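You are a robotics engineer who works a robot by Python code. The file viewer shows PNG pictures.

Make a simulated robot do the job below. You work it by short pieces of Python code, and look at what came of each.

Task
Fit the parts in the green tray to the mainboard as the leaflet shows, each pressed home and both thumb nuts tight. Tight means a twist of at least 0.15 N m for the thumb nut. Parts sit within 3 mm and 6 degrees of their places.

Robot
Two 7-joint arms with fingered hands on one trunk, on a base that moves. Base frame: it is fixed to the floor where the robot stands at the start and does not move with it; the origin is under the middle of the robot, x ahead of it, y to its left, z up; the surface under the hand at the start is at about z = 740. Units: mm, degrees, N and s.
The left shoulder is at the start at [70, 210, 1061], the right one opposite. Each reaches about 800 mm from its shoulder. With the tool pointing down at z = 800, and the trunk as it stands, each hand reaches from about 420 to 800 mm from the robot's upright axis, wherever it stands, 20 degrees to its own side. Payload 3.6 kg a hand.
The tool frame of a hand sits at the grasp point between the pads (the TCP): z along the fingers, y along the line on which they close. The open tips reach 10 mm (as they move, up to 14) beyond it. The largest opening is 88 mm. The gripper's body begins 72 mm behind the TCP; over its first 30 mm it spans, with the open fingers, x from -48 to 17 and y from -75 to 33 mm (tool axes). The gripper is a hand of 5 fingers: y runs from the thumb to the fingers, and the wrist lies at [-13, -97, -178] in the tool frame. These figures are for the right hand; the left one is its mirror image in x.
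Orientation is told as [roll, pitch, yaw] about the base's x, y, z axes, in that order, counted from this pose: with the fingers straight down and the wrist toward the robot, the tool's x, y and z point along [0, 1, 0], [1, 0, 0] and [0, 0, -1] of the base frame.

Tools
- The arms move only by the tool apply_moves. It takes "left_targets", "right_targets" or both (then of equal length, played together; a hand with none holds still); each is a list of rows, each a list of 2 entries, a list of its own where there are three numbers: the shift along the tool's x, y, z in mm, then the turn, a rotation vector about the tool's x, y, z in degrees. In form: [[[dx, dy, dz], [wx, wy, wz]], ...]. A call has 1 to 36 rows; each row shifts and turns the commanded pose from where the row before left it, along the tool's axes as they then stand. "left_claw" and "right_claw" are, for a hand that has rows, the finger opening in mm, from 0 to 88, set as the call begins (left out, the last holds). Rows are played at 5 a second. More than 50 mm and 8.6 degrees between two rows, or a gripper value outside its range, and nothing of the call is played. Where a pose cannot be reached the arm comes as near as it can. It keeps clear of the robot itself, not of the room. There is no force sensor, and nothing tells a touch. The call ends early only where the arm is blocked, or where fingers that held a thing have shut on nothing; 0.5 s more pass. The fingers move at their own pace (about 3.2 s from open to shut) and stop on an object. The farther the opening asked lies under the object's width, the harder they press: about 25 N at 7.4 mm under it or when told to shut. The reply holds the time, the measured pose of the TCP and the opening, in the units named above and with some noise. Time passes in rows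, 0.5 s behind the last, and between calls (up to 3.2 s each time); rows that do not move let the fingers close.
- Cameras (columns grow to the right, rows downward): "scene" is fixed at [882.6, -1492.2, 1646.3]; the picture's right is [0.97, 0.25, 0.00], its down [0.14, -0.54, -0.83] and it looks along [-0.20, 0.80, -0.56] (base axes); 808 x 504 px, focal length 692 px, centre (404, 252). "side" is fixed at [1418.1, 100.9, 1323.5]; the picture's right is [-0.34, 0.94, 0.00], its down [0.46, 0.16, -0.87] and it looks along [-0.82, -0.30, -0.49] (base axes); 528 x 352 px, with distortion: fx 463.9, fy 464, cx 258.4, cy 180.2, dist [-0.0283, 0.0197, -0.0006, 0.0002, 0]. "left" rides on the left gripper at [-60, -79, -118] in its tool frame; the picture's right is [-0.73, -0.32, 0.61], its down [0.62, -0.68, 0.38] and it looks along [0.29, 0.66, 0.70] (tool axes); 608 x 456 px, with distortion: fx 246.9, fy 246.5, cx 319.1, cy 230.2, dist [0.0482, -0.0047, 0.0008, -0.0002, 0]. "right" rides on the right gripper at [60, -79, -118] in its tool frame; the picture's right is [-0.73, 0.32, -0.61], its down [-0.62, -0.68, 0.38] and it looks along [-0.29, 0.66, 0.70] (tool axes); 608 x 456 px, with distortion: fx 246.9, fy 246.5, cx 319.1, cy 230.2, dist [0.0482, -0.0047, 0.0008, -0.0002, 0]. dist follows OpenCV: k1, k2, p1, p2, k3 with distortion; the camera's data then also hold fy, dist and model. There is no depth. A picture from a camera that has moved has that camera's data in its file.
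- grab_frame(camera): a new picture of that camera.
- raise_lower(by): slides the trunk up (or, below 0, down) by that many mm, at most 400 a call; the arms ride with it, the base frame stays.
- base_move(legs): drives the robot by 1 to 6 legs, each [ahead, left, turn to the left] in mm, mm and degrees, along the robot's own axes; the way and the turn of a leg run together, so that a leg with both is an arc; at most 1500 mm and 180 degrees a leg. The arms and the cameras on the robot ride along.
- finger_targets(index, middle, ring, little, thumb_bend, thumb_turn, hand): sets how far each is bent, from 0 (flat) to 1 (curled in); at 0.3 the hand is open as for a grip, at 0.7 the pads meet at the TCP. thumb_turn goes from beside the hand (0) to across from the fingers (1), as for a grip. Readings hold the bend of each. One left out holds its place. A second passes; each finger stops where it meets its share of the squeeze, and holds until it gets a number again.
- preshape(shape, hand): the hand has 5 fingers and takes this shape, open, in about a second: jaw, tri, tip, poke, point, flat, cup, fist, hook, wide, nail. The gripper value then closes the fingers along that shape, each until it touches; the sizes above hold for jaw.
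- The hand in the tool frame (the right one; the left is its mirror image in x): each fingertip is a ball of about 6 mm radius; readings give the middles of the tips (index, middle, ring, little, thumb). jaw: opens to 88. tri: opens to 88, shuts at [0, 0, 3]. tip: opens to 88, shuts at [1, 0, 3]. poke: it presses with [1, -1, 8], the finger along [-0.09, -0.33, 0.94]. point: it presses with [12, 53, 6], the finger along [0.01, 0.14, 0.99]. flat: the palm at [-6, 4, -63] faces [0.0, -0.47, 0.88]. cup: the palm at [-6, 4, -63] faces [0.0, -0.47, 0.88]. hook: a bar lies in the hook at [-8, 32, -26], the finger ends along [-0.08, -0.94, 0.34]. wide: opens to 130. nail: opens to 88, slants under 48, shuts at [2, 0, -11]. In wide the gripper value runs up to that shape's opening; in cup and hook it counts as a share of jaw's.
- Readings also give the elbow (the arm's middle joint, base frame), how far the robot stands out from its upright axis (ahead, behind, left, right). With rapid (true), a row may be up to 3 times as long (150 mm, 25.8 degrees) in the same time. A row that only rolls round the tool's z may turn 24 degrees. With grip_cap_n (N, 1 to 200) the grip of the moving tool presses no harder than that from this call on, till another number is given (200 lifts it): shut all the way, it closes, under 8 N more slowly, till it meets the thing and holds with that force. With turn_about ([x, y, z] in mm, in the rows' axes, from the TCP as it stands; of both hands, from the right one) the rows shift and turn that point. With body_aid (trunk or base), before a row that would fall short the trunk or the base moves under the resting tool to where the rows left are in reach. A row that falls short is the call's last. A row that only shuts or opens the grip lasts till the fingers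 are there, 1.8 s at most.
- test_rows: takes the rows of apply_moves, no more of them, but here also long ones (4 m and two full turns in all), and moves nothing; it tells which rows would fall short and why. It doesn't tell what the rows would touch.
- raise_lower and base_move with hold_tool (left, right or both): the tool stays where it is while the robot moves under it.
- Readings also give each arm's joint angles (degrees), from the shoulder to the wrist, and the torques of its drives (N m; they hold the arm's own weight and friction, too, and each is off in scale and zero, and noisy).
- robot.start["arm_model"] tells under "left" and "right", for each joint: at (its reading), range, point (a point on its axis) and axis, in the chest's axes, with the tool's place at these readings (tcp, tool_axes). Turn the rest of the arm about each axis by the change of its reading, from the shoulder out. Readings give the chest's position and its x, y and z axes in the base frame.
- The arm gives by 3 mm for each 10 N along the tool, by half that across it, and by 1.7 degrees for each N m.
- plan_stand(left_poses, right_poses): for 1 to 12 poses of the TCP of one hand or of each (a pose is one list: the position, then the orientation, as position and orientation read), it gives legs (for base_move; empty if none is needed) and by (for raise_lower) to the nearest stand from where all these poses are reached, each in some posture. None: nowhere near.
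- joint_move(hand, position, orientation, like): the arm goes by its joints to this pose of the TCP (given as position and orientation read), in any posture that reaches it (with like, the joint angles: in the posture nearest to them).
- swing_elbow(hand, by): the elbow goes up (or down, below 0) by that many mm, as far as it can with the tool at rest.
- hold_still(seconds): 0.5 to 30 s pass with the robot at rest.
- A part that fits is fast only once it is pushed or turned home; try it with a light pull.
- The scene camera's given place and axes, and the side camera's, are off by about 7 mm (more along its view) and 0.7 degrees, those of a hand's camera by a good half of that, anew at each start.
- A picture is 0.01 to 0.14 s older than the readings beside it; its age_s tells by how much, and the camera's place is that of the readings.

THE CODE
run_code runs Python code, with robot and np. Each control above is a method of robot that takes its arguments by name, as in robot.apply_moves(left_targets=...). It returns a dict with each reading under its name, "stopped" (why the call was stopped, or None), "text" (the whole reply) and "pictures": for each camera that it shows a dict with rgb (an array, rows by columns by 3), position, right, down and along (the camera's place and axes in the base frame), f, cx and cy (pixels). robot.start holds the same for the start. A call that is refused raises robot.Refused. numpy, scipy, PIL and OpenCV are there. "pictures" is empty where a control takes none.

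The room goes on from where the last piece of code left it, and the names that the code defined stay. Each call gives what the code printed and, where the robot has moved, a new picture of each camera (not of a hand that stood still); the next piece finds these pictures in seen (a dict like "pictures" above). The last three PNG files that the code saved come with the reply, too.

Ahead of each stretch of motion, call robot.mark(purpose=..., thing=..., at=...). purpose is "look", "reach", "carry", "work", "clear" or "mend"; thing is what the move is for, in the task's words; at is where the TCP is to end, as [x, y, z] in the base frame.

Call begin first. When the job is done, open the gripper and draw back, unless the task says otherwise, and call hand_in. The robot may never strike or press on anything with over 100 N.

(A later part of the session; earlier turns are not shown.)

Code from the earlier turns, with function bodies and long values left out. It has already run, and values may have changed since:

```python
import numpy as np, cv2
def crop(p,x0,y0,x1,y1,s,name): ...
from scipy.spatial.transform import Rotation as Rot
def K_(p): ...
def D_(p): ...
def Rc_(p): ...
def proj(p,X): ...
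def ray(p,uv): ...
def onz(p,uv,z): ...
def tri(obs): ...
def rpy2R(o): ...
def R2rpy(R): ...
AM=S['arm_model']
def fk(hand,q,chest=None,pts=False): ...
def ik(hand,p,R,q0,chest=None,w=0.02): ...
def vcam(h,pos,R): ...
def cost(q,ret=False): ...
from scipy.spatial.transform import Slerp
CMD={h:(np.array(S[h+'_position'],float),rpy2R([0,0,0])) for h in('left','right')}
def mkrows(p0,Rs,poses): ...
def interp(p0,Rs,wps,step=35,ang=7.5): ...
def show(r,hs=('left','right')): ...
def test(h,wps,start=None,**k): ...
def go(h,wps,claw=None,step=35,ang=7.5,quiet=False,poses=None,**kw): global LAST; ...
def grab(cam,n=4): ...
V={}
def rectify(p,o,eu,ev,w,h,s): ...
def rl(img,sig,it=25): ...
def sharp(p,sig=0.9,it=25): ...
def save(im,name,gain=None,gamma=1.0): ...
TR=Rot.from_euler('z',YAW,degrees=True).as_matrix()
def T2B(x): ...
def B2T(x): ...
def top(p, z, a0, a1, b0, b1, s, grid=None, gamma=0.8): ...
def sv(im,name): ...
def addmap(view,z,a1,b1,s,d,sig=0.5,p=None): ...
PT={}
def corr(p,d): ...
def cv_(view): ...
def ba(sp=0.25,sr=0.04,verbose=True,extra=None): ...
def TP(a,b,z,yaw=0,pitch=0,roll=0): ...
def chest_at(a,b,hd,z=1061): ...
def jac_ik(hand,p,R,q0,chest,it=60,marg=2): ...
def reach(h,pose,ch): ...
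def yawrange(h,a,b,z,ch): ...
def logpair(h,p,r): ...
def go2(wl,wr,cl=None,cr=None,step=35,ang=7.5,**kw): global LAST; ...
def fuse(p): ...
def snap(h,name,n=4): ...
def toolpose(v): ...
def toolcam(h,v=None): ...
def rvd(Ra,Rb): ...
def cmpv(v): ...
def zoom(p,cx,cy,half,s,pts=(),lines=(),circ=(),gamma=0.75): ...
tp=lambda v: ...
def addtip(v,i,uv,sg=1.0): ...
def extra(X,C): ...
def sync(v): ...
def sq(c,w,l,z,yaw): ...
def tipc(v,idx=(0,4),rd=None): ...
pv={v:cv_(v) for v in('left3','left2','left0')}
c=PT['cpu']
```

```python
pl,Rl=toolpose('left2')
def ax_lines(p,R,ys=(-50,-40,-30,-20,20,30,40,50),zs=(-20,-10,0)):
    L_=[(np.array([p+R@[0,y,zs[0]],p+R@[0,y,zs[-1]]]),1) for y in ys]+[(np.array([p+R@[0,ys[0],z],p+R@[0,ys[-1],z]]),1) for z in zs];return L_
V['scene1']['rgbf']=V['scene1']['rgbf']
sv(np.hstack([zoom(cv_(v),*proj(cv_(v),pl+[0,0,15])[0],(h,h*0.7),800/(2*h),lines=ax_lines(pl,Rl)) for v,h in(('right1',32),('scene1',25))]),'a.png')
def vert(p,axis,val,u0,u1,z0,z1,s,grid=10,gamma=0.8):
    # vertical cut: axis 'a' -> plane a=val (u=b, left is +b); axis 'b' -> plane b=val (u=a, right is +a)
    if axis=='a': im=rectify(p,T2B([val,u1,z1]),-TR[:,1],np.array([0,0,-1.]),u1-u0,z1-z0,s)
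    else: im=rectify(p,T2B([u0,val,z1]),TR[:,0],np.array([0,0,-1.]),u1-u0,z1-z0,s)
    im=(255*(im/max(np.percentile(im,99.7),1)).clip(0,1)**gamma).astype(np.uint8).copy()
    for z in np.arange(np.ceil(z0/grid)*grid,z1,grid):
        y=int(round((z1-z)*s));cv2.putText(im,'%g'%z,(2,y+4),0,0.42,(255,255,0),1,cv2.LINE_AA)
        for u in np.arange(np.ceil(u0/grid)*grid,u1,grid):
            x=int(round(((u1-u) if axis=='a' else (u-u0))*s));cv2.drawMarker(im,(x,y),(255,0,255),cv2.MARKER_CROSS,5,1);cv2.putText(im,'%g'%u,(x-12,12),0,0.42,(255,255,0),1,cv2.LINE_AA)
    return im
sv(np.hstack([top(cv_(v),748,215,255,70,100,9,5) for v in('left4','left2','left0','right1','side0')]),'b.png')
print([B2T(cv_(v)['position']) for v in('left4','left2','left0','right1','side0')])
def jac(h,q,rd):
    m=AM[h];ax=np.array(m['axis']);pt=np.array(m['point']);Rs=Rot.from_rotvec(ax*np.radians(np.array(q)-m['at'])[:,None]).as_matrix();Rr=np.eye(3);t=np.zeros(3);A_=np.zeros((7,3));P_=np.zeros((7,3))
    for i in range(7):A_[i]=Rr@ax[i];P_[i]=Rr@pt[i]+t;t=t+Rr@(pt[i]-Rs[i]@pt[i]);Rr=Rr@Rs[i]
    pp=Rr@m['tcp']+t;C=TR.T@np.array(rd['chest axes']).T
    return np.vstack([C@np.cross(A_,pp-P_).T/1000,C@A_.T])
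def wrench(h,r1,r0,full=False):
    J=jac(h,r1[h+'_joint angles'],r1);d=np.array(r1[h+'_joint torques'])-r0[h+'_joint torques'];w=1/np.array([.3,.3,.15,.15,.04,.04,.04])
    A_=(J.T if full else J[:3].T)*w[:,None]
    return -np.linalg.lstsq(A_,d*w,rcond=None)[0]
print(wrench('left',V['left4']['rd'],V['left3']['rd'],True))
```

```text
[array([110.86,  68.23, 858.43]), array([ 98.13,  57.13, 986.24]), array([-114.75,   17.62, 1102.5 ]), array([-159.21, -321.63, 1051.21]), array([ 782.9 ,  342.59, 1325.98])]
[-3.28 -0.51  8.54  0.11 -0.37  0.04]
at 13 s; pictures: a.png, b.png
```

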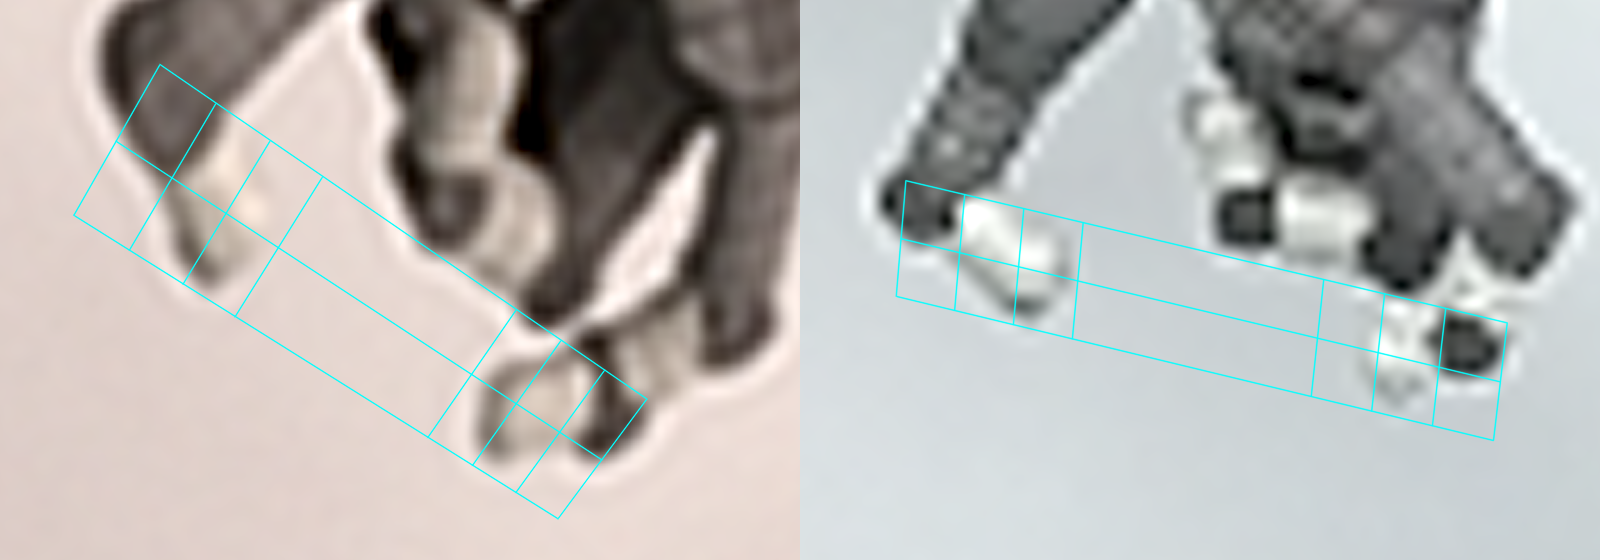

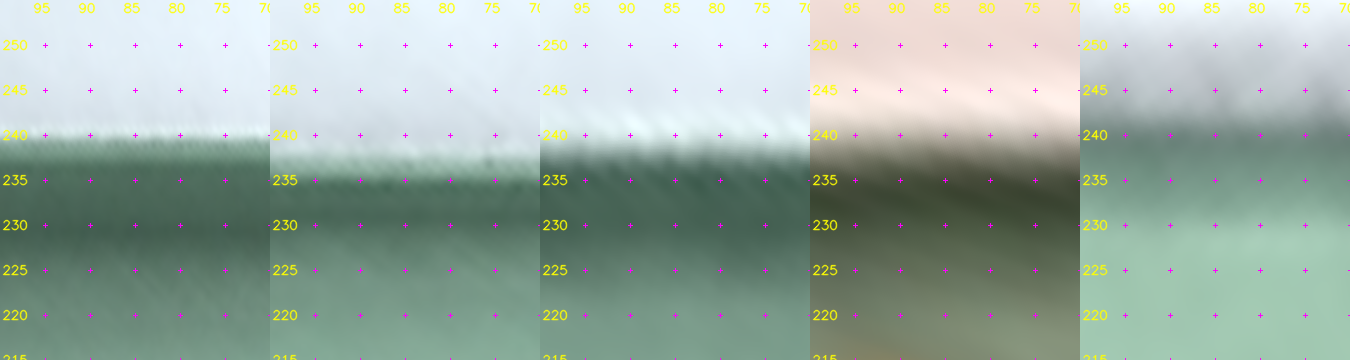

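```python
r0=go('left',[TP(184.6,133.4,743,5)]*3,claw=42,step=10)
r=go('left',[TP(184.6,133.4,737.0,5)],step=3)
snap('left','left5');cmpv('left5');print(wrench('left',r,V['left3']['rd'],True))
sv(np.hstack([top(cv_('left5'),PT['cpu'][2],160,220,100,160,9,10),top(cv_('left5'),PT['nut1'][2],140,200,-20,80,9,10)]),'a.png')
sv(np.hstack([zoom(cv_(v),325,280,(60,80),6) for v in('left4','left5')]),'b.png')
```

```text
t 14.3 stopped None
left pos [788.6, 100.0, 743.1] ori [0.1, 0.0, -13.8] gap 41.1 | cmd [787.9 101.4 743. ] [  0.    0.  -13.9]
   q [82.2, 49.4, -103.2, 81.5, 55.5, -44.3, 56.0] tau [16.6, -0.11, 5.74, -0.09, -0.3, 0.27, -0.11]
   tips [[0.9, 26.5, -11.2], [7.1, -3.0, -40.0], [21.0, -6.0, -45.5], [29.9, -6.4, -52.0], [-0.1, -28.2, -11.4]]
t 15.0 stopped None
left pos [788.1, 100.9, 738.7] ori [0.1, 0.0, -13.8] gap 41.6 | cmd [787.9 101.4 737. ] [  0.    0.  -13.9]
   q [81.6, 49.2, -103.2, 81.1, 55.1, -43.8, 56.3] tau [13.73, -0.62, 5.04, -0.13, -0.2, 0.39, -0.1]
   tips [[-0.8, 26.7, -11.3], [7.1, -3.0, -40.0], [21.0, -6.0, -45.5], [29.9, -6.4, -52.0], [-0.1, -28.2, -11.4]]
left5 tool(T) [185.09 132.85 738.75] read [-0.1   0.15 -0.05] [ 0.01 -0.03  0.01] cam [ 0.18 -0.27  0.1 ] [-0.01  0.03 -0.01] cmd [-0.49  0.55 -1.75] [-0.09 -0.04 -0.09]
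[-4.67  0.7   4.91  0.09 -0.34  0.12]
at 15 s; pictures: scene, left, side, a.png, b.png
```

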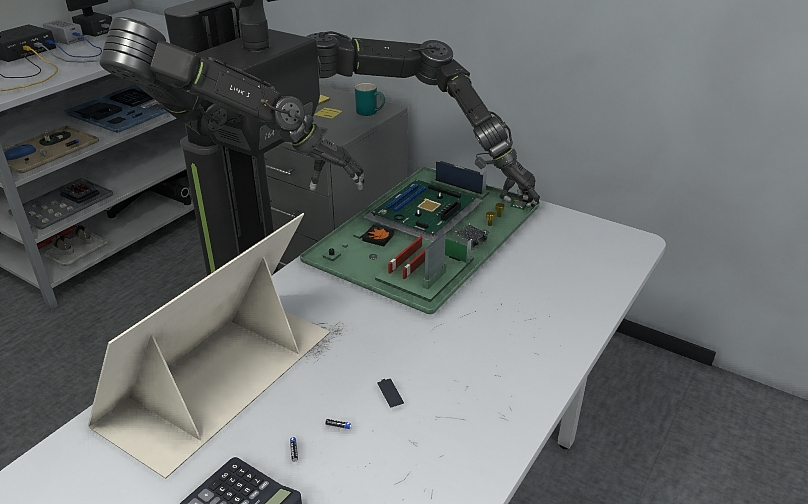

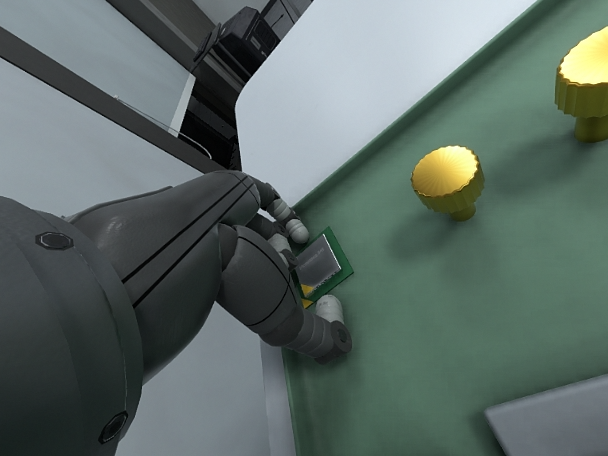

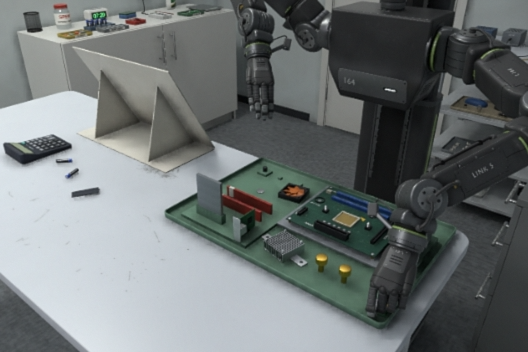

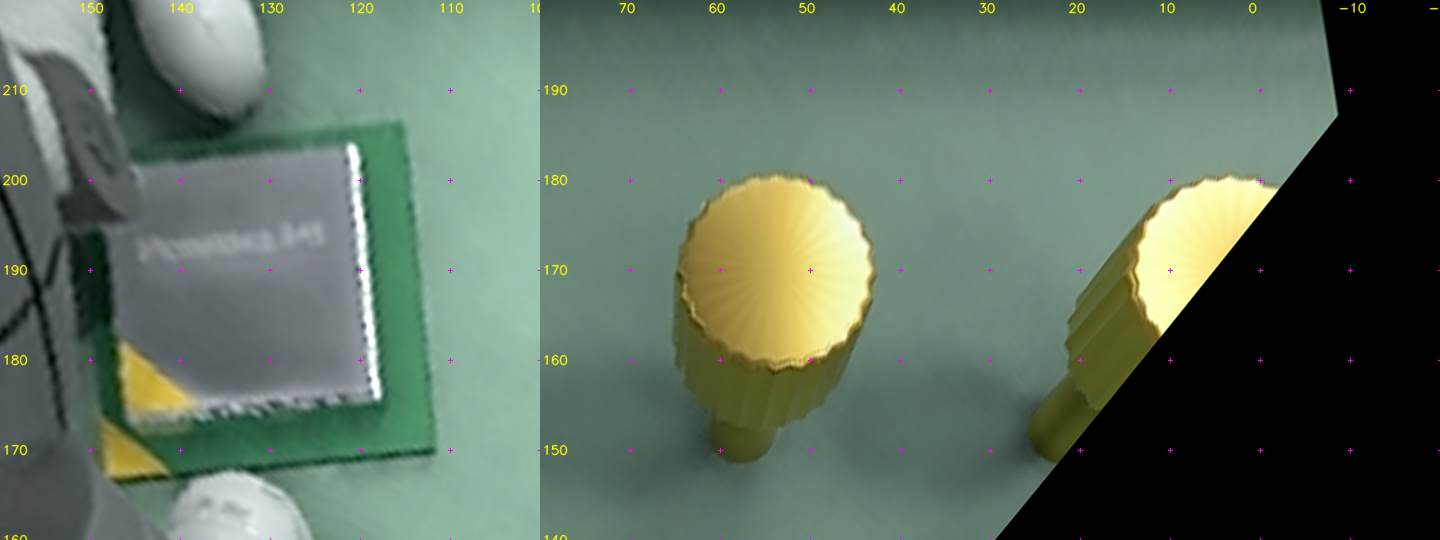

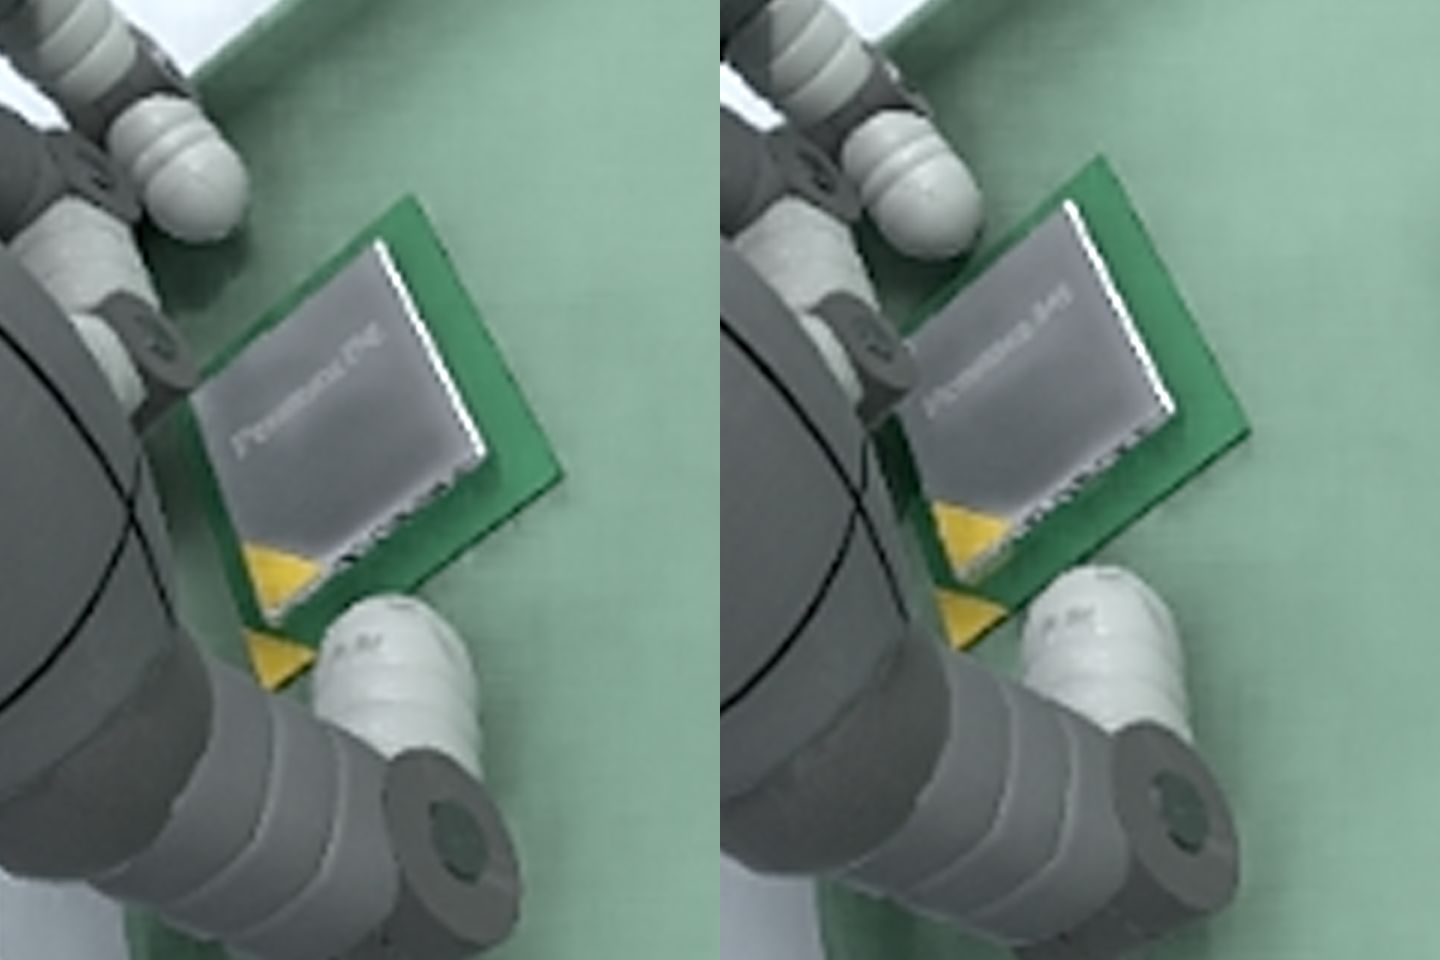

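```python
def hold(h,n,claw=None,**kw): return go(h,None,claw=claw,poses=[CMD[h]]*n,**kw)
r=hold('left',2,claw=0,grip_cap_n=5)
snap('left','left6');cmpv('left6')
sv(np.hstack([zoom(cv_(v),325,280,(60,80),6) for v in('left5','left6')]),'b.png')
```

```text
t 16.7 stopped None
left pos [787.9, 100.6, 738.7] ori [0.1, -0.1, -13.8] gap 31.7 | cmd [787.9 101.4 737. ] [  0.    0.  -13.9]
   q [81.6, 49.1, -103.2, 81.1, 55.0, -43.8, 56.3] tau [14.06, -0.28, 4.76, 0.18, -0.09, 0.2, -0.16]
   tips [[-2.4, 21.2, -10.6], [6.7, -3.1, -45.4], [21.4, -6.3, -51.0], [29.8, -6.3, -55.9], [-1.1, -23.9, -10.8]]
left6 tool(T) [185.01 132.49 738.75] read [-0.11  0.15 -0.05] [ 0.01 -0.06  0.01] cam [ 0.21 -0.29  0.1 ] [-0.01  0.06 -0.01] cmd [-0.41  0.91 -1.75] [-0.1   0.03 -0.09]
at 17 s; pictures: scene, left, side, b.png
```

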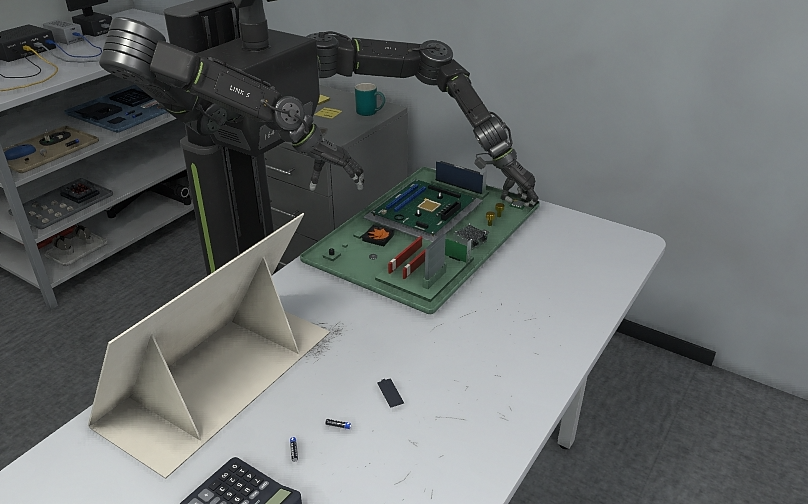

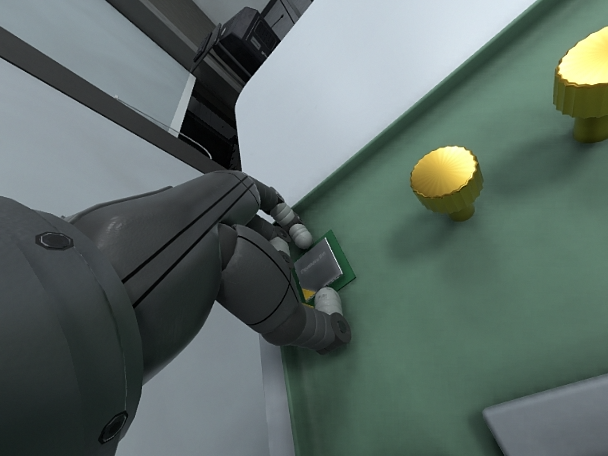

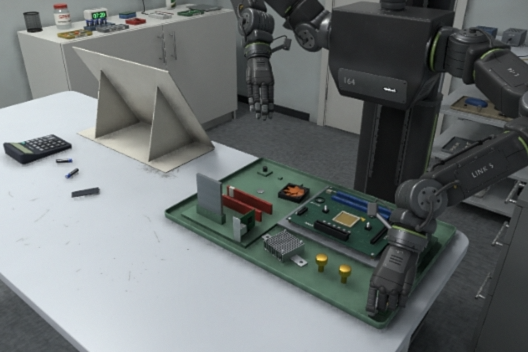

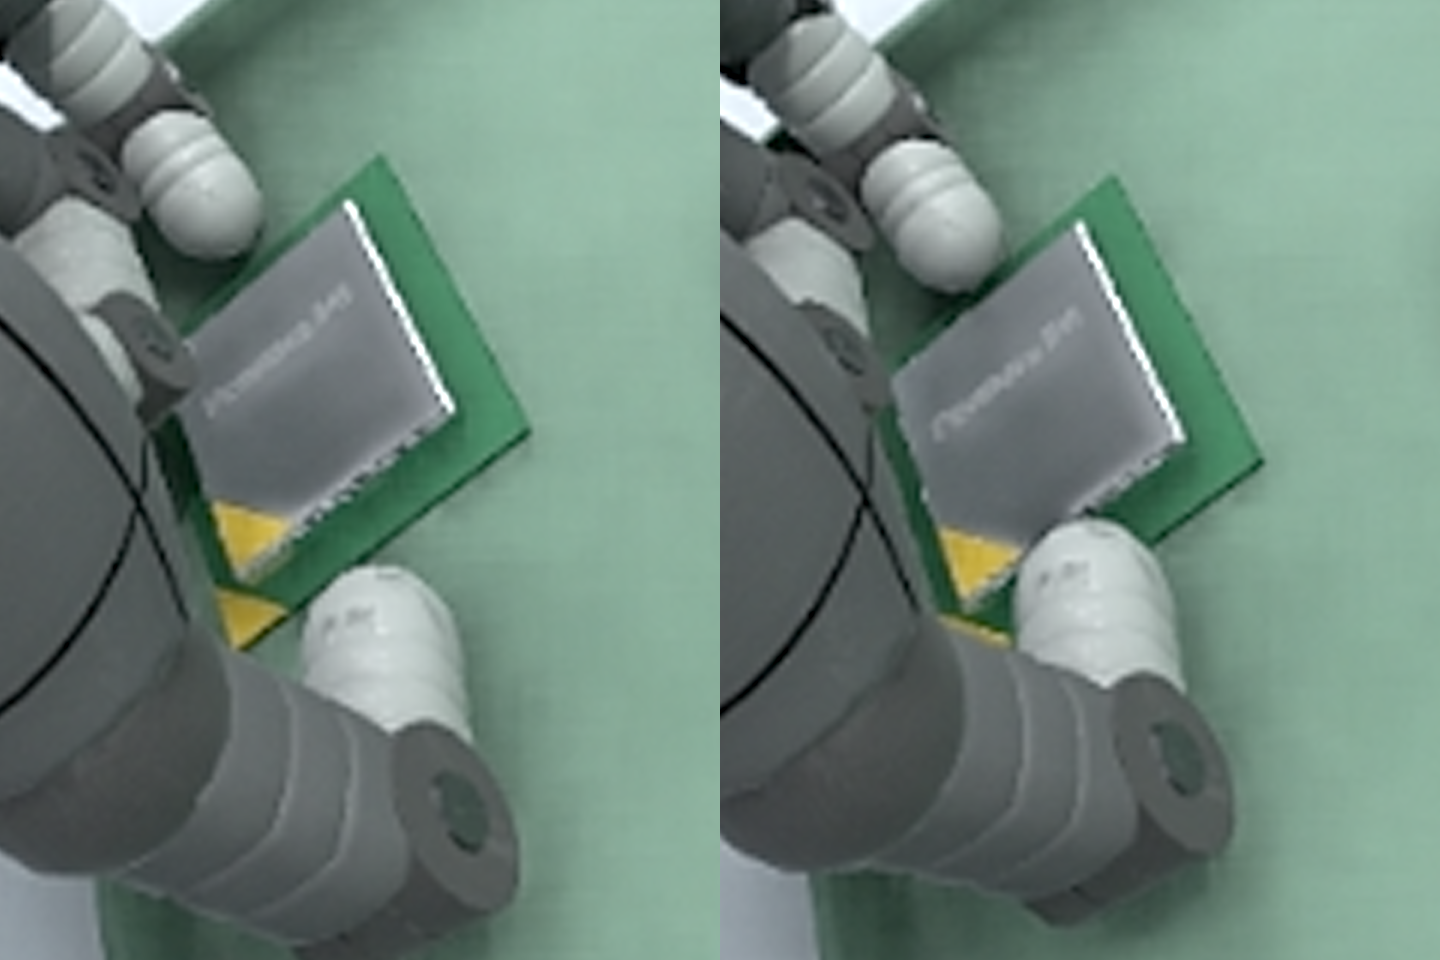

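```python
snap('left','left6b')
robot.mark(purpose='carry',thing='processor',at=T2B([14.5,-30.5,764]).round().tolist())
r=go('left',[TP(184.6,133.4,741,5)+(4,),TP(184.6,133.4,757,5)],step=8)
snap('left','left7');cmpv('left7')
sv(np.hstack([zoom(cv_(v),325,280,(45,70),6) for v in('left6','left6b','left7')]),'b.png')
```

```text
t 17.9 stopped None
left pos [788.4, 101.7, 760.0] ori [0.1, 0.0, -13.8] gap 31.0 | cmd [787.9 101.4 757. ] [  0.    0.  -13.9]
   q [84.9, 49.9, -104.5, 82.8, 57.3, -45.3, 55.5] tau [16.14, 0.46, 5.71, 0.04, -0.44, 0.39, -0.07]
   tips [[-1.8, 21.2, -9.6], [7.0, -1.6, -47.2], [20.7, -4.0, -54.3], [30.8, -5.6, -57.6], [-1.1, -23.9, -10.8]]
left7 tool(T) [184.94 133.73 759.43] read [0.08 0.12 0.57] [-0.05 -0.08  0.02] cam [-0.15 -0.23 -1.07] [ 0.05  0.08 -0.02] cmd [-0.34 -0.33 -2.43] [-0.15 -0.09 -0.08]
at 18 s; pictures: scene, left, side, b.png
```

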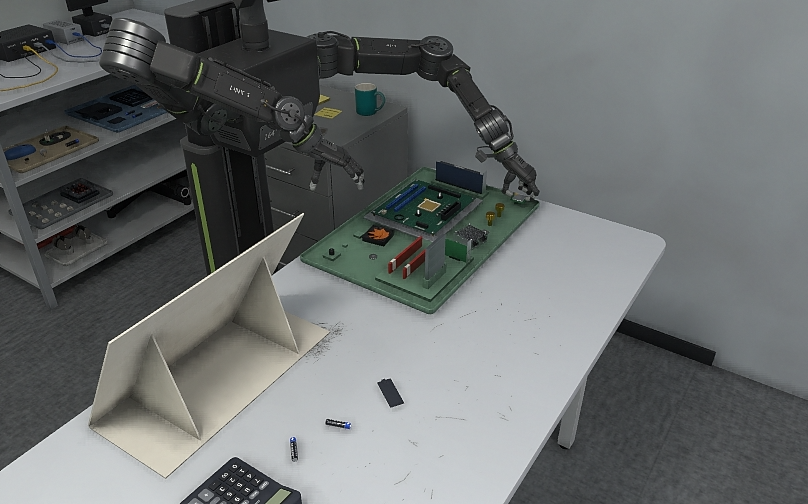

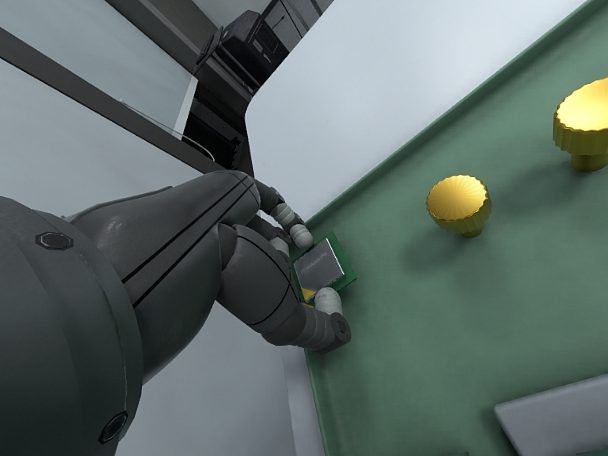

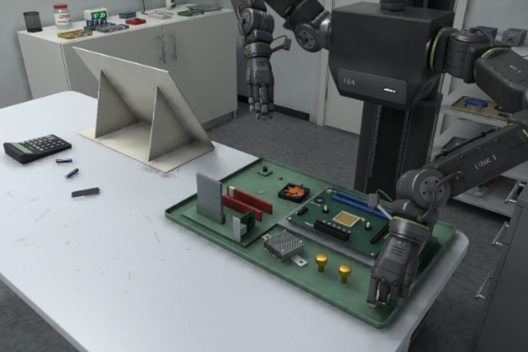

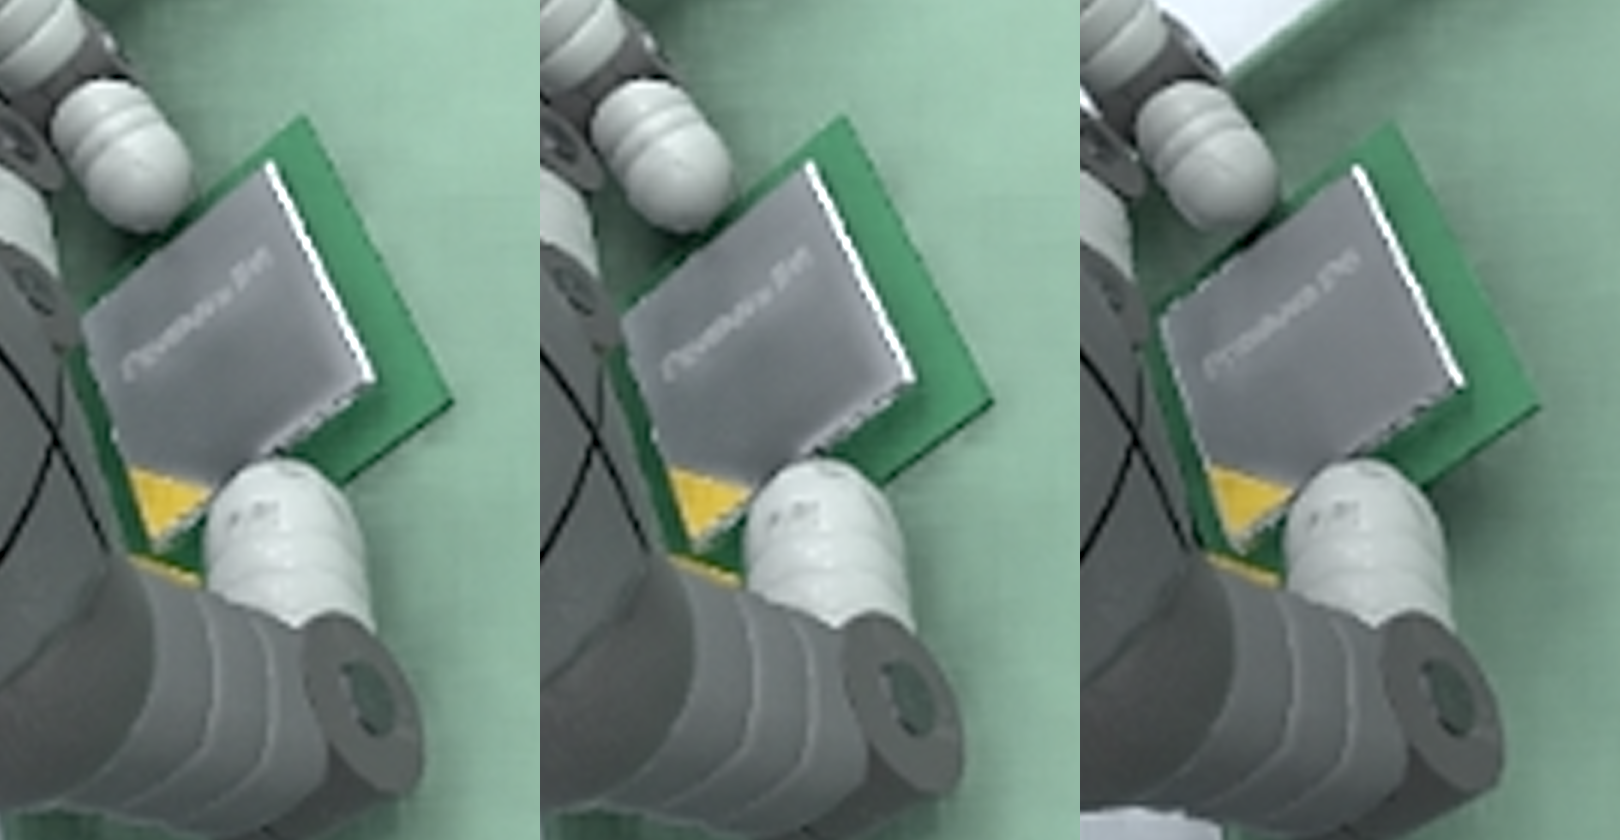

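```python
from scipy.interpolate import splprep,splev
def smooth(h,wps,step=30,ang=7,blend=25,ease=True):
    # rounded path through waypoints, with gentle start and end
    P=[CMD[h][0]]+[np.array(w[0],float) for w in wps];Rs=[CMD[h][1]]+[w[1] for w in wps]
    Lseg=[max(np.linalg.norm(P[i+1]-P[i]),np.degrees(Rot.from_matrix(Rs[i].T@Rs[i+1]).magnitude())*step/ang,1e-3) for i in range(len(wps))]
    s=np.r_[0,np.cumsum(Lseg)];sl=Slerp(s,Rot.from_matrix(Rs));P=np.array(P)
    pos=lambda x:np.array([np.interp(x,s,P[:,k]) for k in range(3)])
    n=1
    while True:
        w=np.ones(n)
        if ease and n>=3: w[0]=w[-1]=0.4
        if ease and n>=6: w[1]=w[-2]=0.75
        if s[-1]/w.sum()<=step:break
        n+=1
    out=[]
    for x in np.cumsum(w)/w.sum()*s[-1]:
        x=min(x,s[-1]);b=min(blend,x,s[-1]-x)
        out.append((np.mean([pos(y) for y in np.linspace(x-b,x+b,9)],0),sl(x).as_matrix()))
    return out
def flow(h,wps,claw=None,step=30,ang=7,blend=25,**kw): return go(h,None,claw=claw,poses=smooth(h,wps,step,ang,blend),**kw)
r=flow('left',[TP(175,100,815,4),TP(80,0,820,1),TP(15,-30.5,810,-0.25),TP(15,-30.5,783,-0.25)],step=28)
snap('left','left8');cmpv('left8');snap('side','side3');snap('right','right1c')
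sv(top(cv_('left8'),761.5,-100,100,-200,50,6,10),'a.png')
sv(np.hstack([zoom(cv_(v),325,280,(60,70),6) for v in('left7','left8')]),'b.png')
```

```text
t: 19.4
left_position: [728.1, 51.8, 818.0]
left_orientation: [0.0, 0.4, -15.8]
left_finger_gap: 16.8
left_shape: nail
left_bend: [0.73, 0.93, 0.95, 0.96, 0.5, 1.0]
left_fingertips: [[-1.7, 12.0, -10.2], [6.9, -3.0, -40.2], [20.3, -6.4, -46.6], [30.5, -7.3, -52.3], [-1.6, -15.6, -12.6]]
left_joint angles: [91.3, 51.4, -102.8, 100.1, 55.2, -58.2, 64.6]
left_joint torques: [15.64, -0.4, 6.02, 0.07, -0.33, 0.19, -0.14]
left_elbow: [502.1, 343.0, 1058.6]
right_position: [413.8, -239.6, 931.7]
right_orientation: [0.0, 0.0, 26.2]
right_finger_gap: 87.8
right_shape: jaw
right_bend: [0.3, 0.3, 0.3, 0.3, 0.3, 0.97]
right_fingertips: [[4.4, 49.0, 1.2], [-8.5, 49.9, 3.6], [-23.4, 49.4, -0.9], [-35.8, 47.8, -16.5], [-0.8, -50.0, 0.6]]
right_joint angles: [-19.6, 134.5, 21.0, 140.1, 93.7, -21.6, 31.8]
right_joint torques: [6.74, 5.48, 3.13, -2.07, 0.01, 0.51, -0.03]
right_elbow: [120.7, -429.4, 1260.5]
left joints allow a turn about the tool's z of: [100.0, -90.0]
trunk travel left (down, up): [-595.0, 345.0]
robot x, y, heading: [98.8, 25.3, -18.6]
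stands out: [641.0, 267.0, 504.0, 496.0]
chest position: [97.2, 21.5, 1061.0]
chest axes: [[0.9479, -0.3185, -0.0025], [0.3185, 0.9479, 0.0], [0.0024, -0.0008, 1.0]]
stopped in row 6 (left hand): the held thing left the tool; the commanded pose is now the measured one
t 19.4 stopped stopped in row 6 (left hand): the held thing left the tool; the commanded pose is now the measured one
left pos [728.1, 51.8, 818.0] ori [0.0, 0.4, -15.8] gap 16.8 | cmd [574.3   1.3 783. ] [  0.    0.  -19.1]
   q [91.3, 51.4, -102.8, 100.1, 55.2, -58.2, 64.6] tau [15.64, -0.4, 6.02, 0.07, -0.33, 0.19, -0.14]
   tips [[-1.7, 12.0, -10.2], [6.9, -3.0, -40.2], [20.3, -6.4, -46.6], [30.5, -7.3, -52.3], [-1.6, -15.6, -12.6]]
left8 tool(T) [144.1   67.22 817.94] read [ 0.03 -0.11  0.06] [ 0.04 -0.09 -0.  ] cam [-0.06  0.21 -0.1 ] [-0.04  0.09  0.  ] cmd [-129.1   -97.72  -34.94] [ 0.05 -0.49 -3.35]
at 20 s; pictures: scene, left, side, a.png, b.png
```

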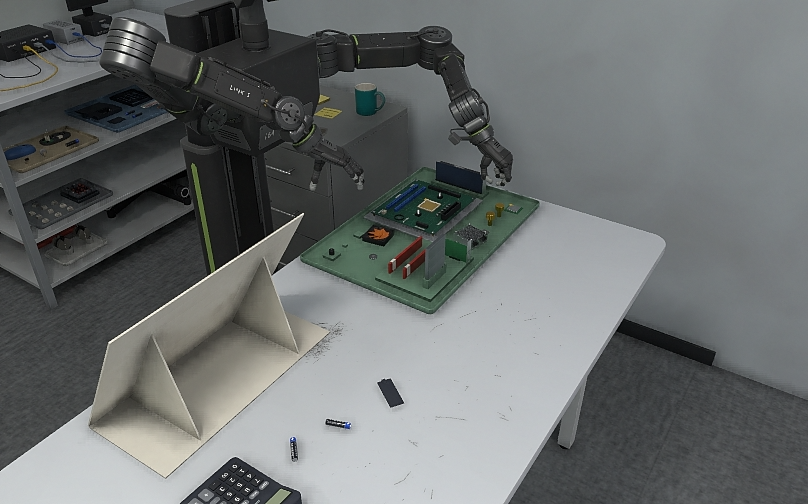

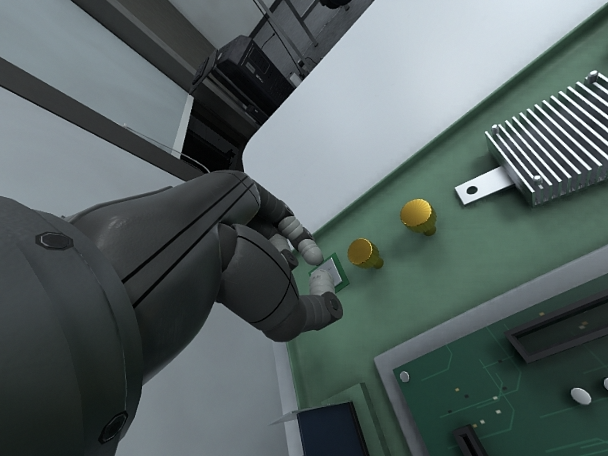

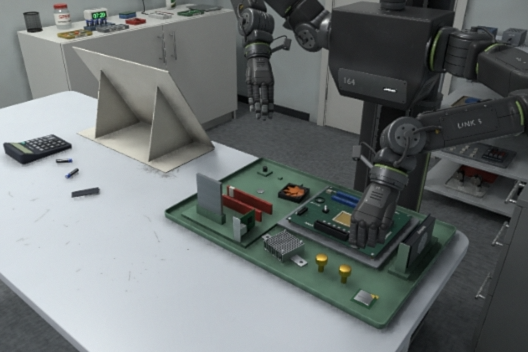

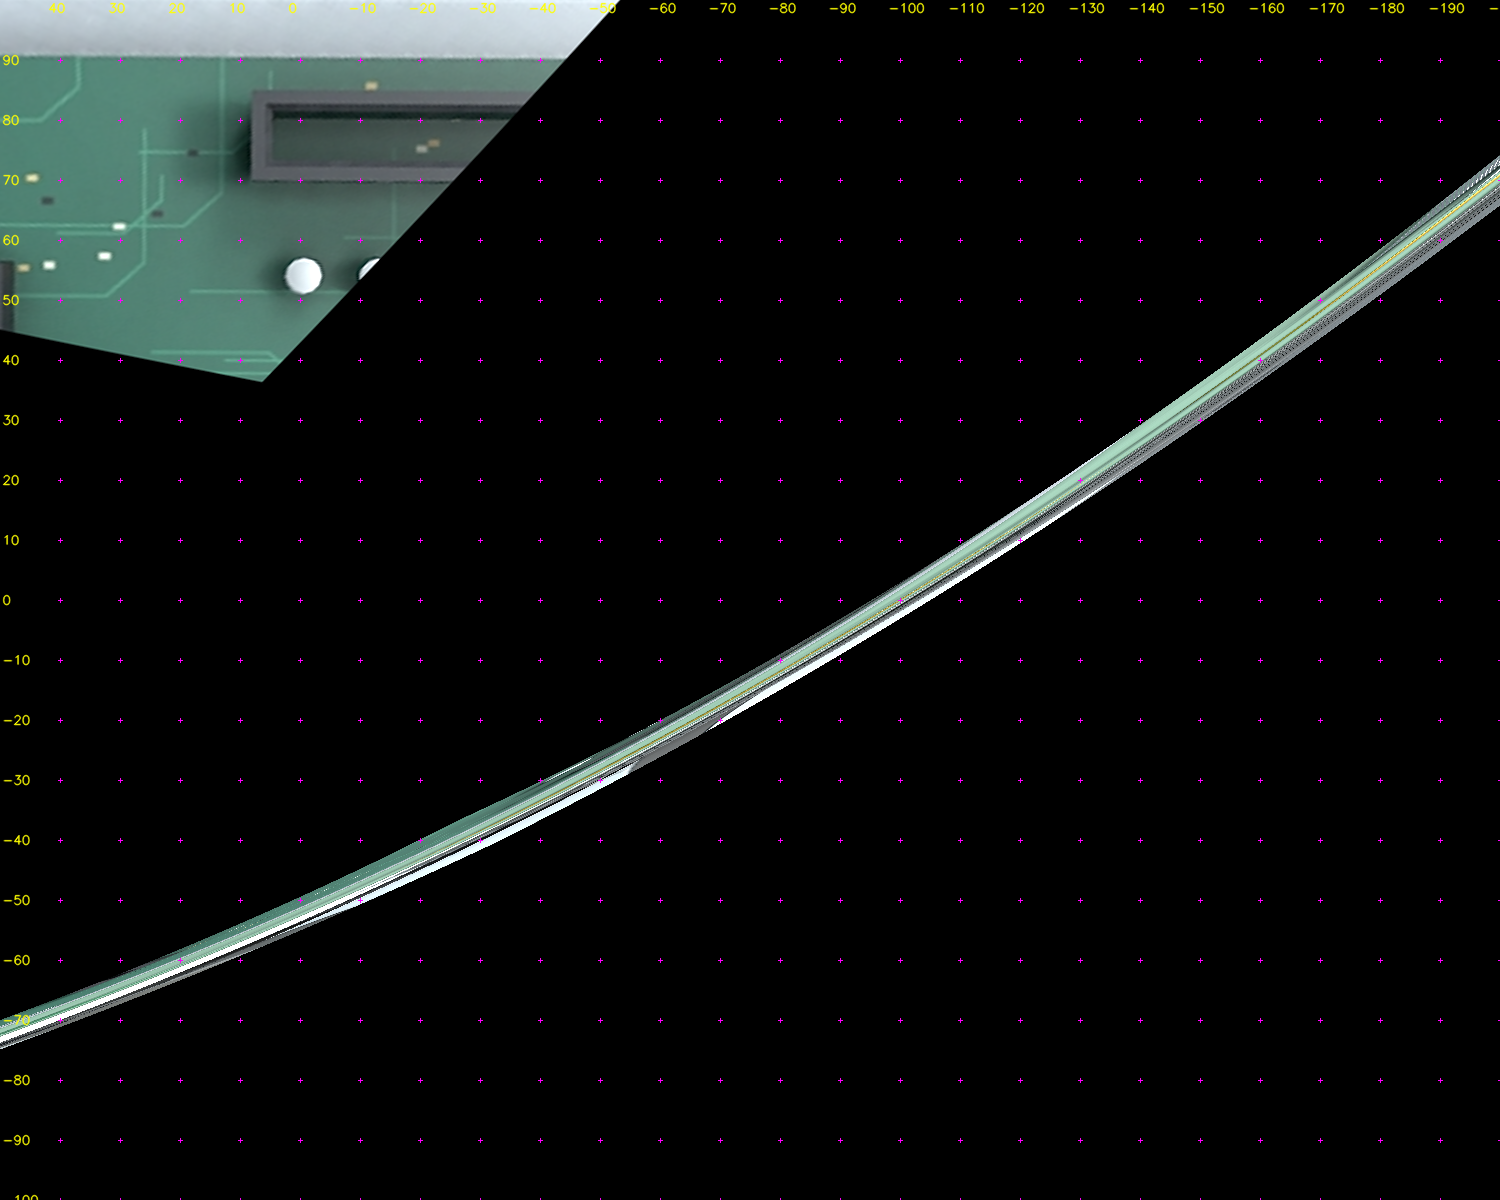

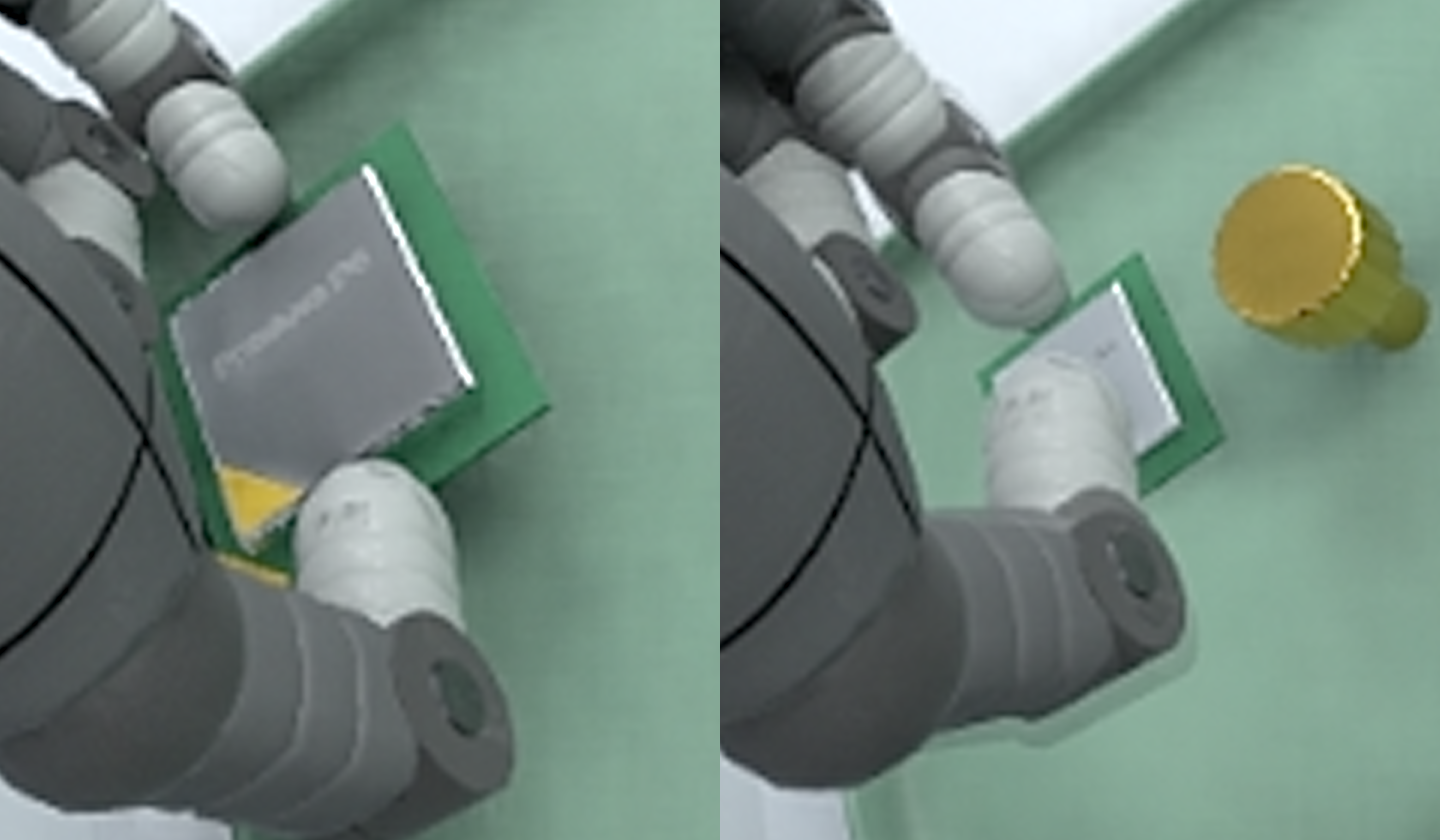

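```python
snap('left','left8b');snap('side','side3');snap('scene','scene3')
pv=cv_('left8b')
sv(np.hstack([top(pv,745.4,150,220,70,140,8,10),top(cv_('side3'),745.4,150,220,70,140,8,10),top(dict(cv_('right1'),rgbf=V['right1c']['rgbf']),745.4,150,220,70,140,8,10)]),'a.png')
def panel(v,names,half=9,s=10,ncol=8):
    p=cv_(v);ims=[]
    for n in names:
        X=PT[n];h=half if not n.startswith('nut') else 14
        im=top(p,X[2],X[0]-h,X[0]+h,X[1]-h,X[1]+h,s*half/h);im=cv2.resize(im,(2*half*s,2*half*s))
        cv2.drawMarker(im,(half*s,half*s),(255,0,255),cv2.MARKER_CROSS,9,1);cv2.putText(im,n,(2,12),0,0.45,(255,255,0),1,cv2.LINE_AA);ims.append(im)
    while len(ims)%ncol and len(ims)>ncol: ims.append(ims[0]*0)
    return np.vstack([np.hstack(ims[i:i+ncol]) for i in range(0,len(ims),ncol)])
sv(panel('left8b',['nut1','nut2','hsL','sFL','frFL','c1'],10),'b.png')
```

```text
at 20 s; pictures: a.png, b.png
```

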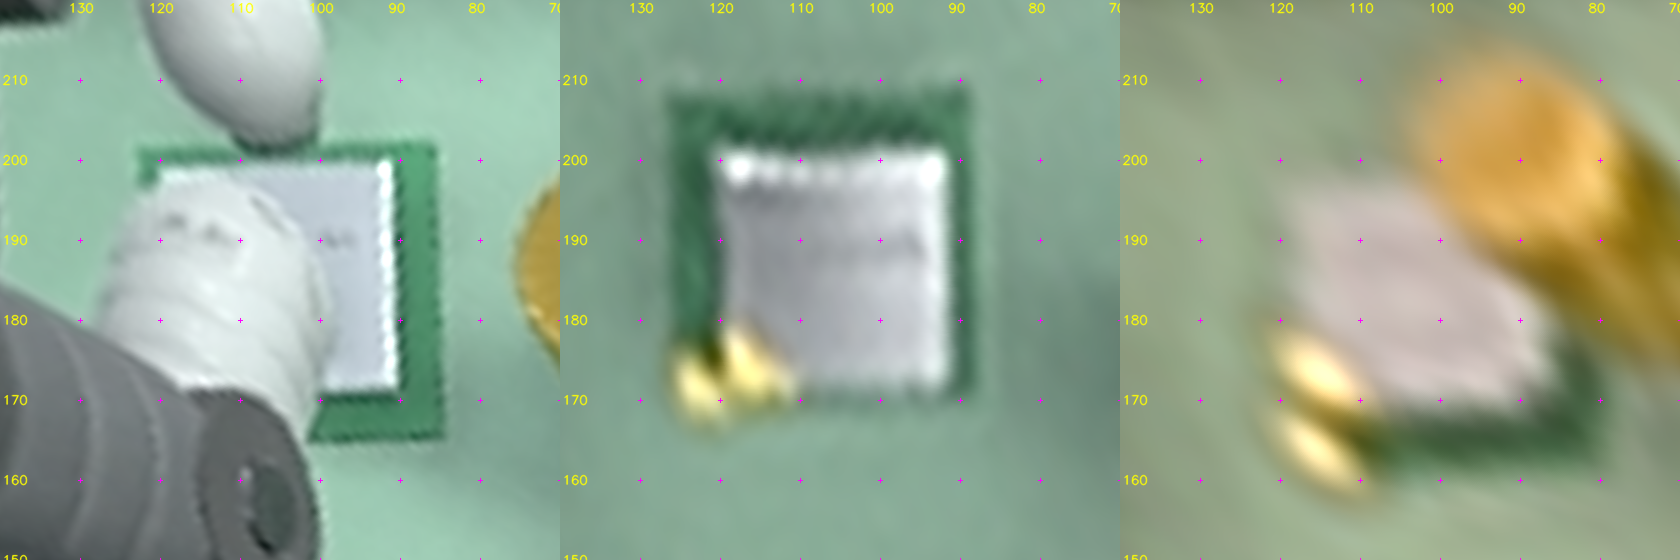

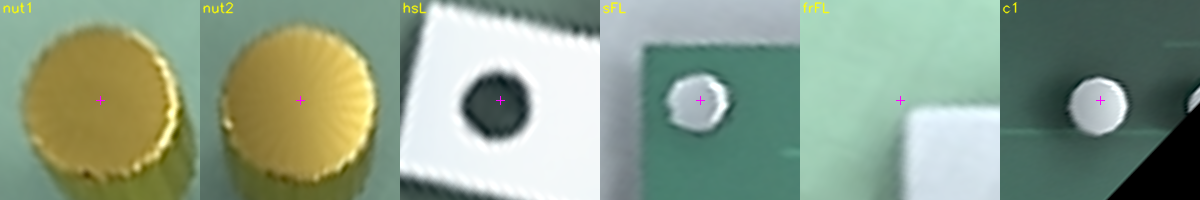

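```python
def addpanel(v,d,half=10,s=10,sig=0.3,p=None):
    p=p or cv_(v)
    for n,(x,y) in d.items():
        X=PT[n];h=half if not n.startswith('nut') else 14
        addmap(v,X[2],X[0]+h,X[1]+h,s*half/h,{n:(x,y)},sig,p)
addpanel('left8b',dict(nut1=(101,103),nut2=(99,102),hsL=(96,106),sFL=(97,102),frFL=(103,105),c1=(98,106)))
pv5=cv_('left5');addmap('left5',PT['cpu'][2],220,160,9,dict(cpu=(242,282)),0.3,pv5);addmap('left5',PT['nut1'][2],200,80,9,dict(nut1=(237,271)),0.4,pv5)
ZB=761.4
def specks(v,thr=0.22,s=5):
    p=cv_(v);a0,a1,b0,b1=-92,90,-135,74
    im=rectify(p,T2B([a1,b1,ZB]),-TR[:,1],-TR[:,0],b1-b0,a1-a0,s)
    g=im[...,0];bg=cv2.medianBlur(np.clip(g,0,255).astype(np.uint8),41).astype(np.float32)
    d=cv2.GaussianBlur(g,(0,0),2.0)-bg;mx=cv2.dilate(d,np.ones((13,13)));out=[]
    yy,xx=np.mgrid[-18:19,-18:19];rr=np.hypot(yy,xx);ring=(rr>13)&(rr<=18)
    for y,x in zip(*np.where((d==mx)&(d>thr*bg+4)&(bg>8))):
        if y<18 or x<18 or y>=d.shape[0]-18 or x>=d.shape[1]-18:continue
        pa=im[y-18:y+19,x-18:x+19];dd=d[y-18:y+19,x-18:x+19]
        rg=pa[ring];
        if (rg[:,1]<1.12*rg[:,0]).mean()>0.03 or dd[ring].max()>0.55*d[y,x]:continue
        if pa[18,18,1]>1.33*pa[18,18,0] :continue
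        w=np.clip(dd-0.45*d[y,x],0,None)*(rr<12);cy,cx=(w*yy).sum()/w.sum()+y,(w*xx).sum()/w.sum()+x
        X=np.array([a1-cy/s,b1-cx/s,ZB]);uv=proj(p,T2B(X))[0]
        if (T2B(X)-p['position'])@p['along']/np.linalg.norm(T2B(X)-p['position'])<0.5: continue
        out.append((X,uv))
    return out,im
ims=[];SPK={}
for v in('left0','left1','left8b','right1'):
    o,im=specks(v);SPK[v]=o;im=(255*(im/255)**0.7).astype(np.uint8).copy()
    for X,uv in o: cv2.circle(im,(int((74-X[1])*5),int((90-X[0])*5)),12,(255,0,255),1)
    ims.append(cv2.resize(im,None,fx=0.7,fy=0.7,interpolation=cv2.INTER_AREA));print(v,len(o))
sv(np.vstack([np.hstack(ims[:2]),np.hstack(ims[2:])]),'a.png')
```

```text
left0 29
left1 23
left8b 5
right1 28
at 20 s; pictures: a.png
```

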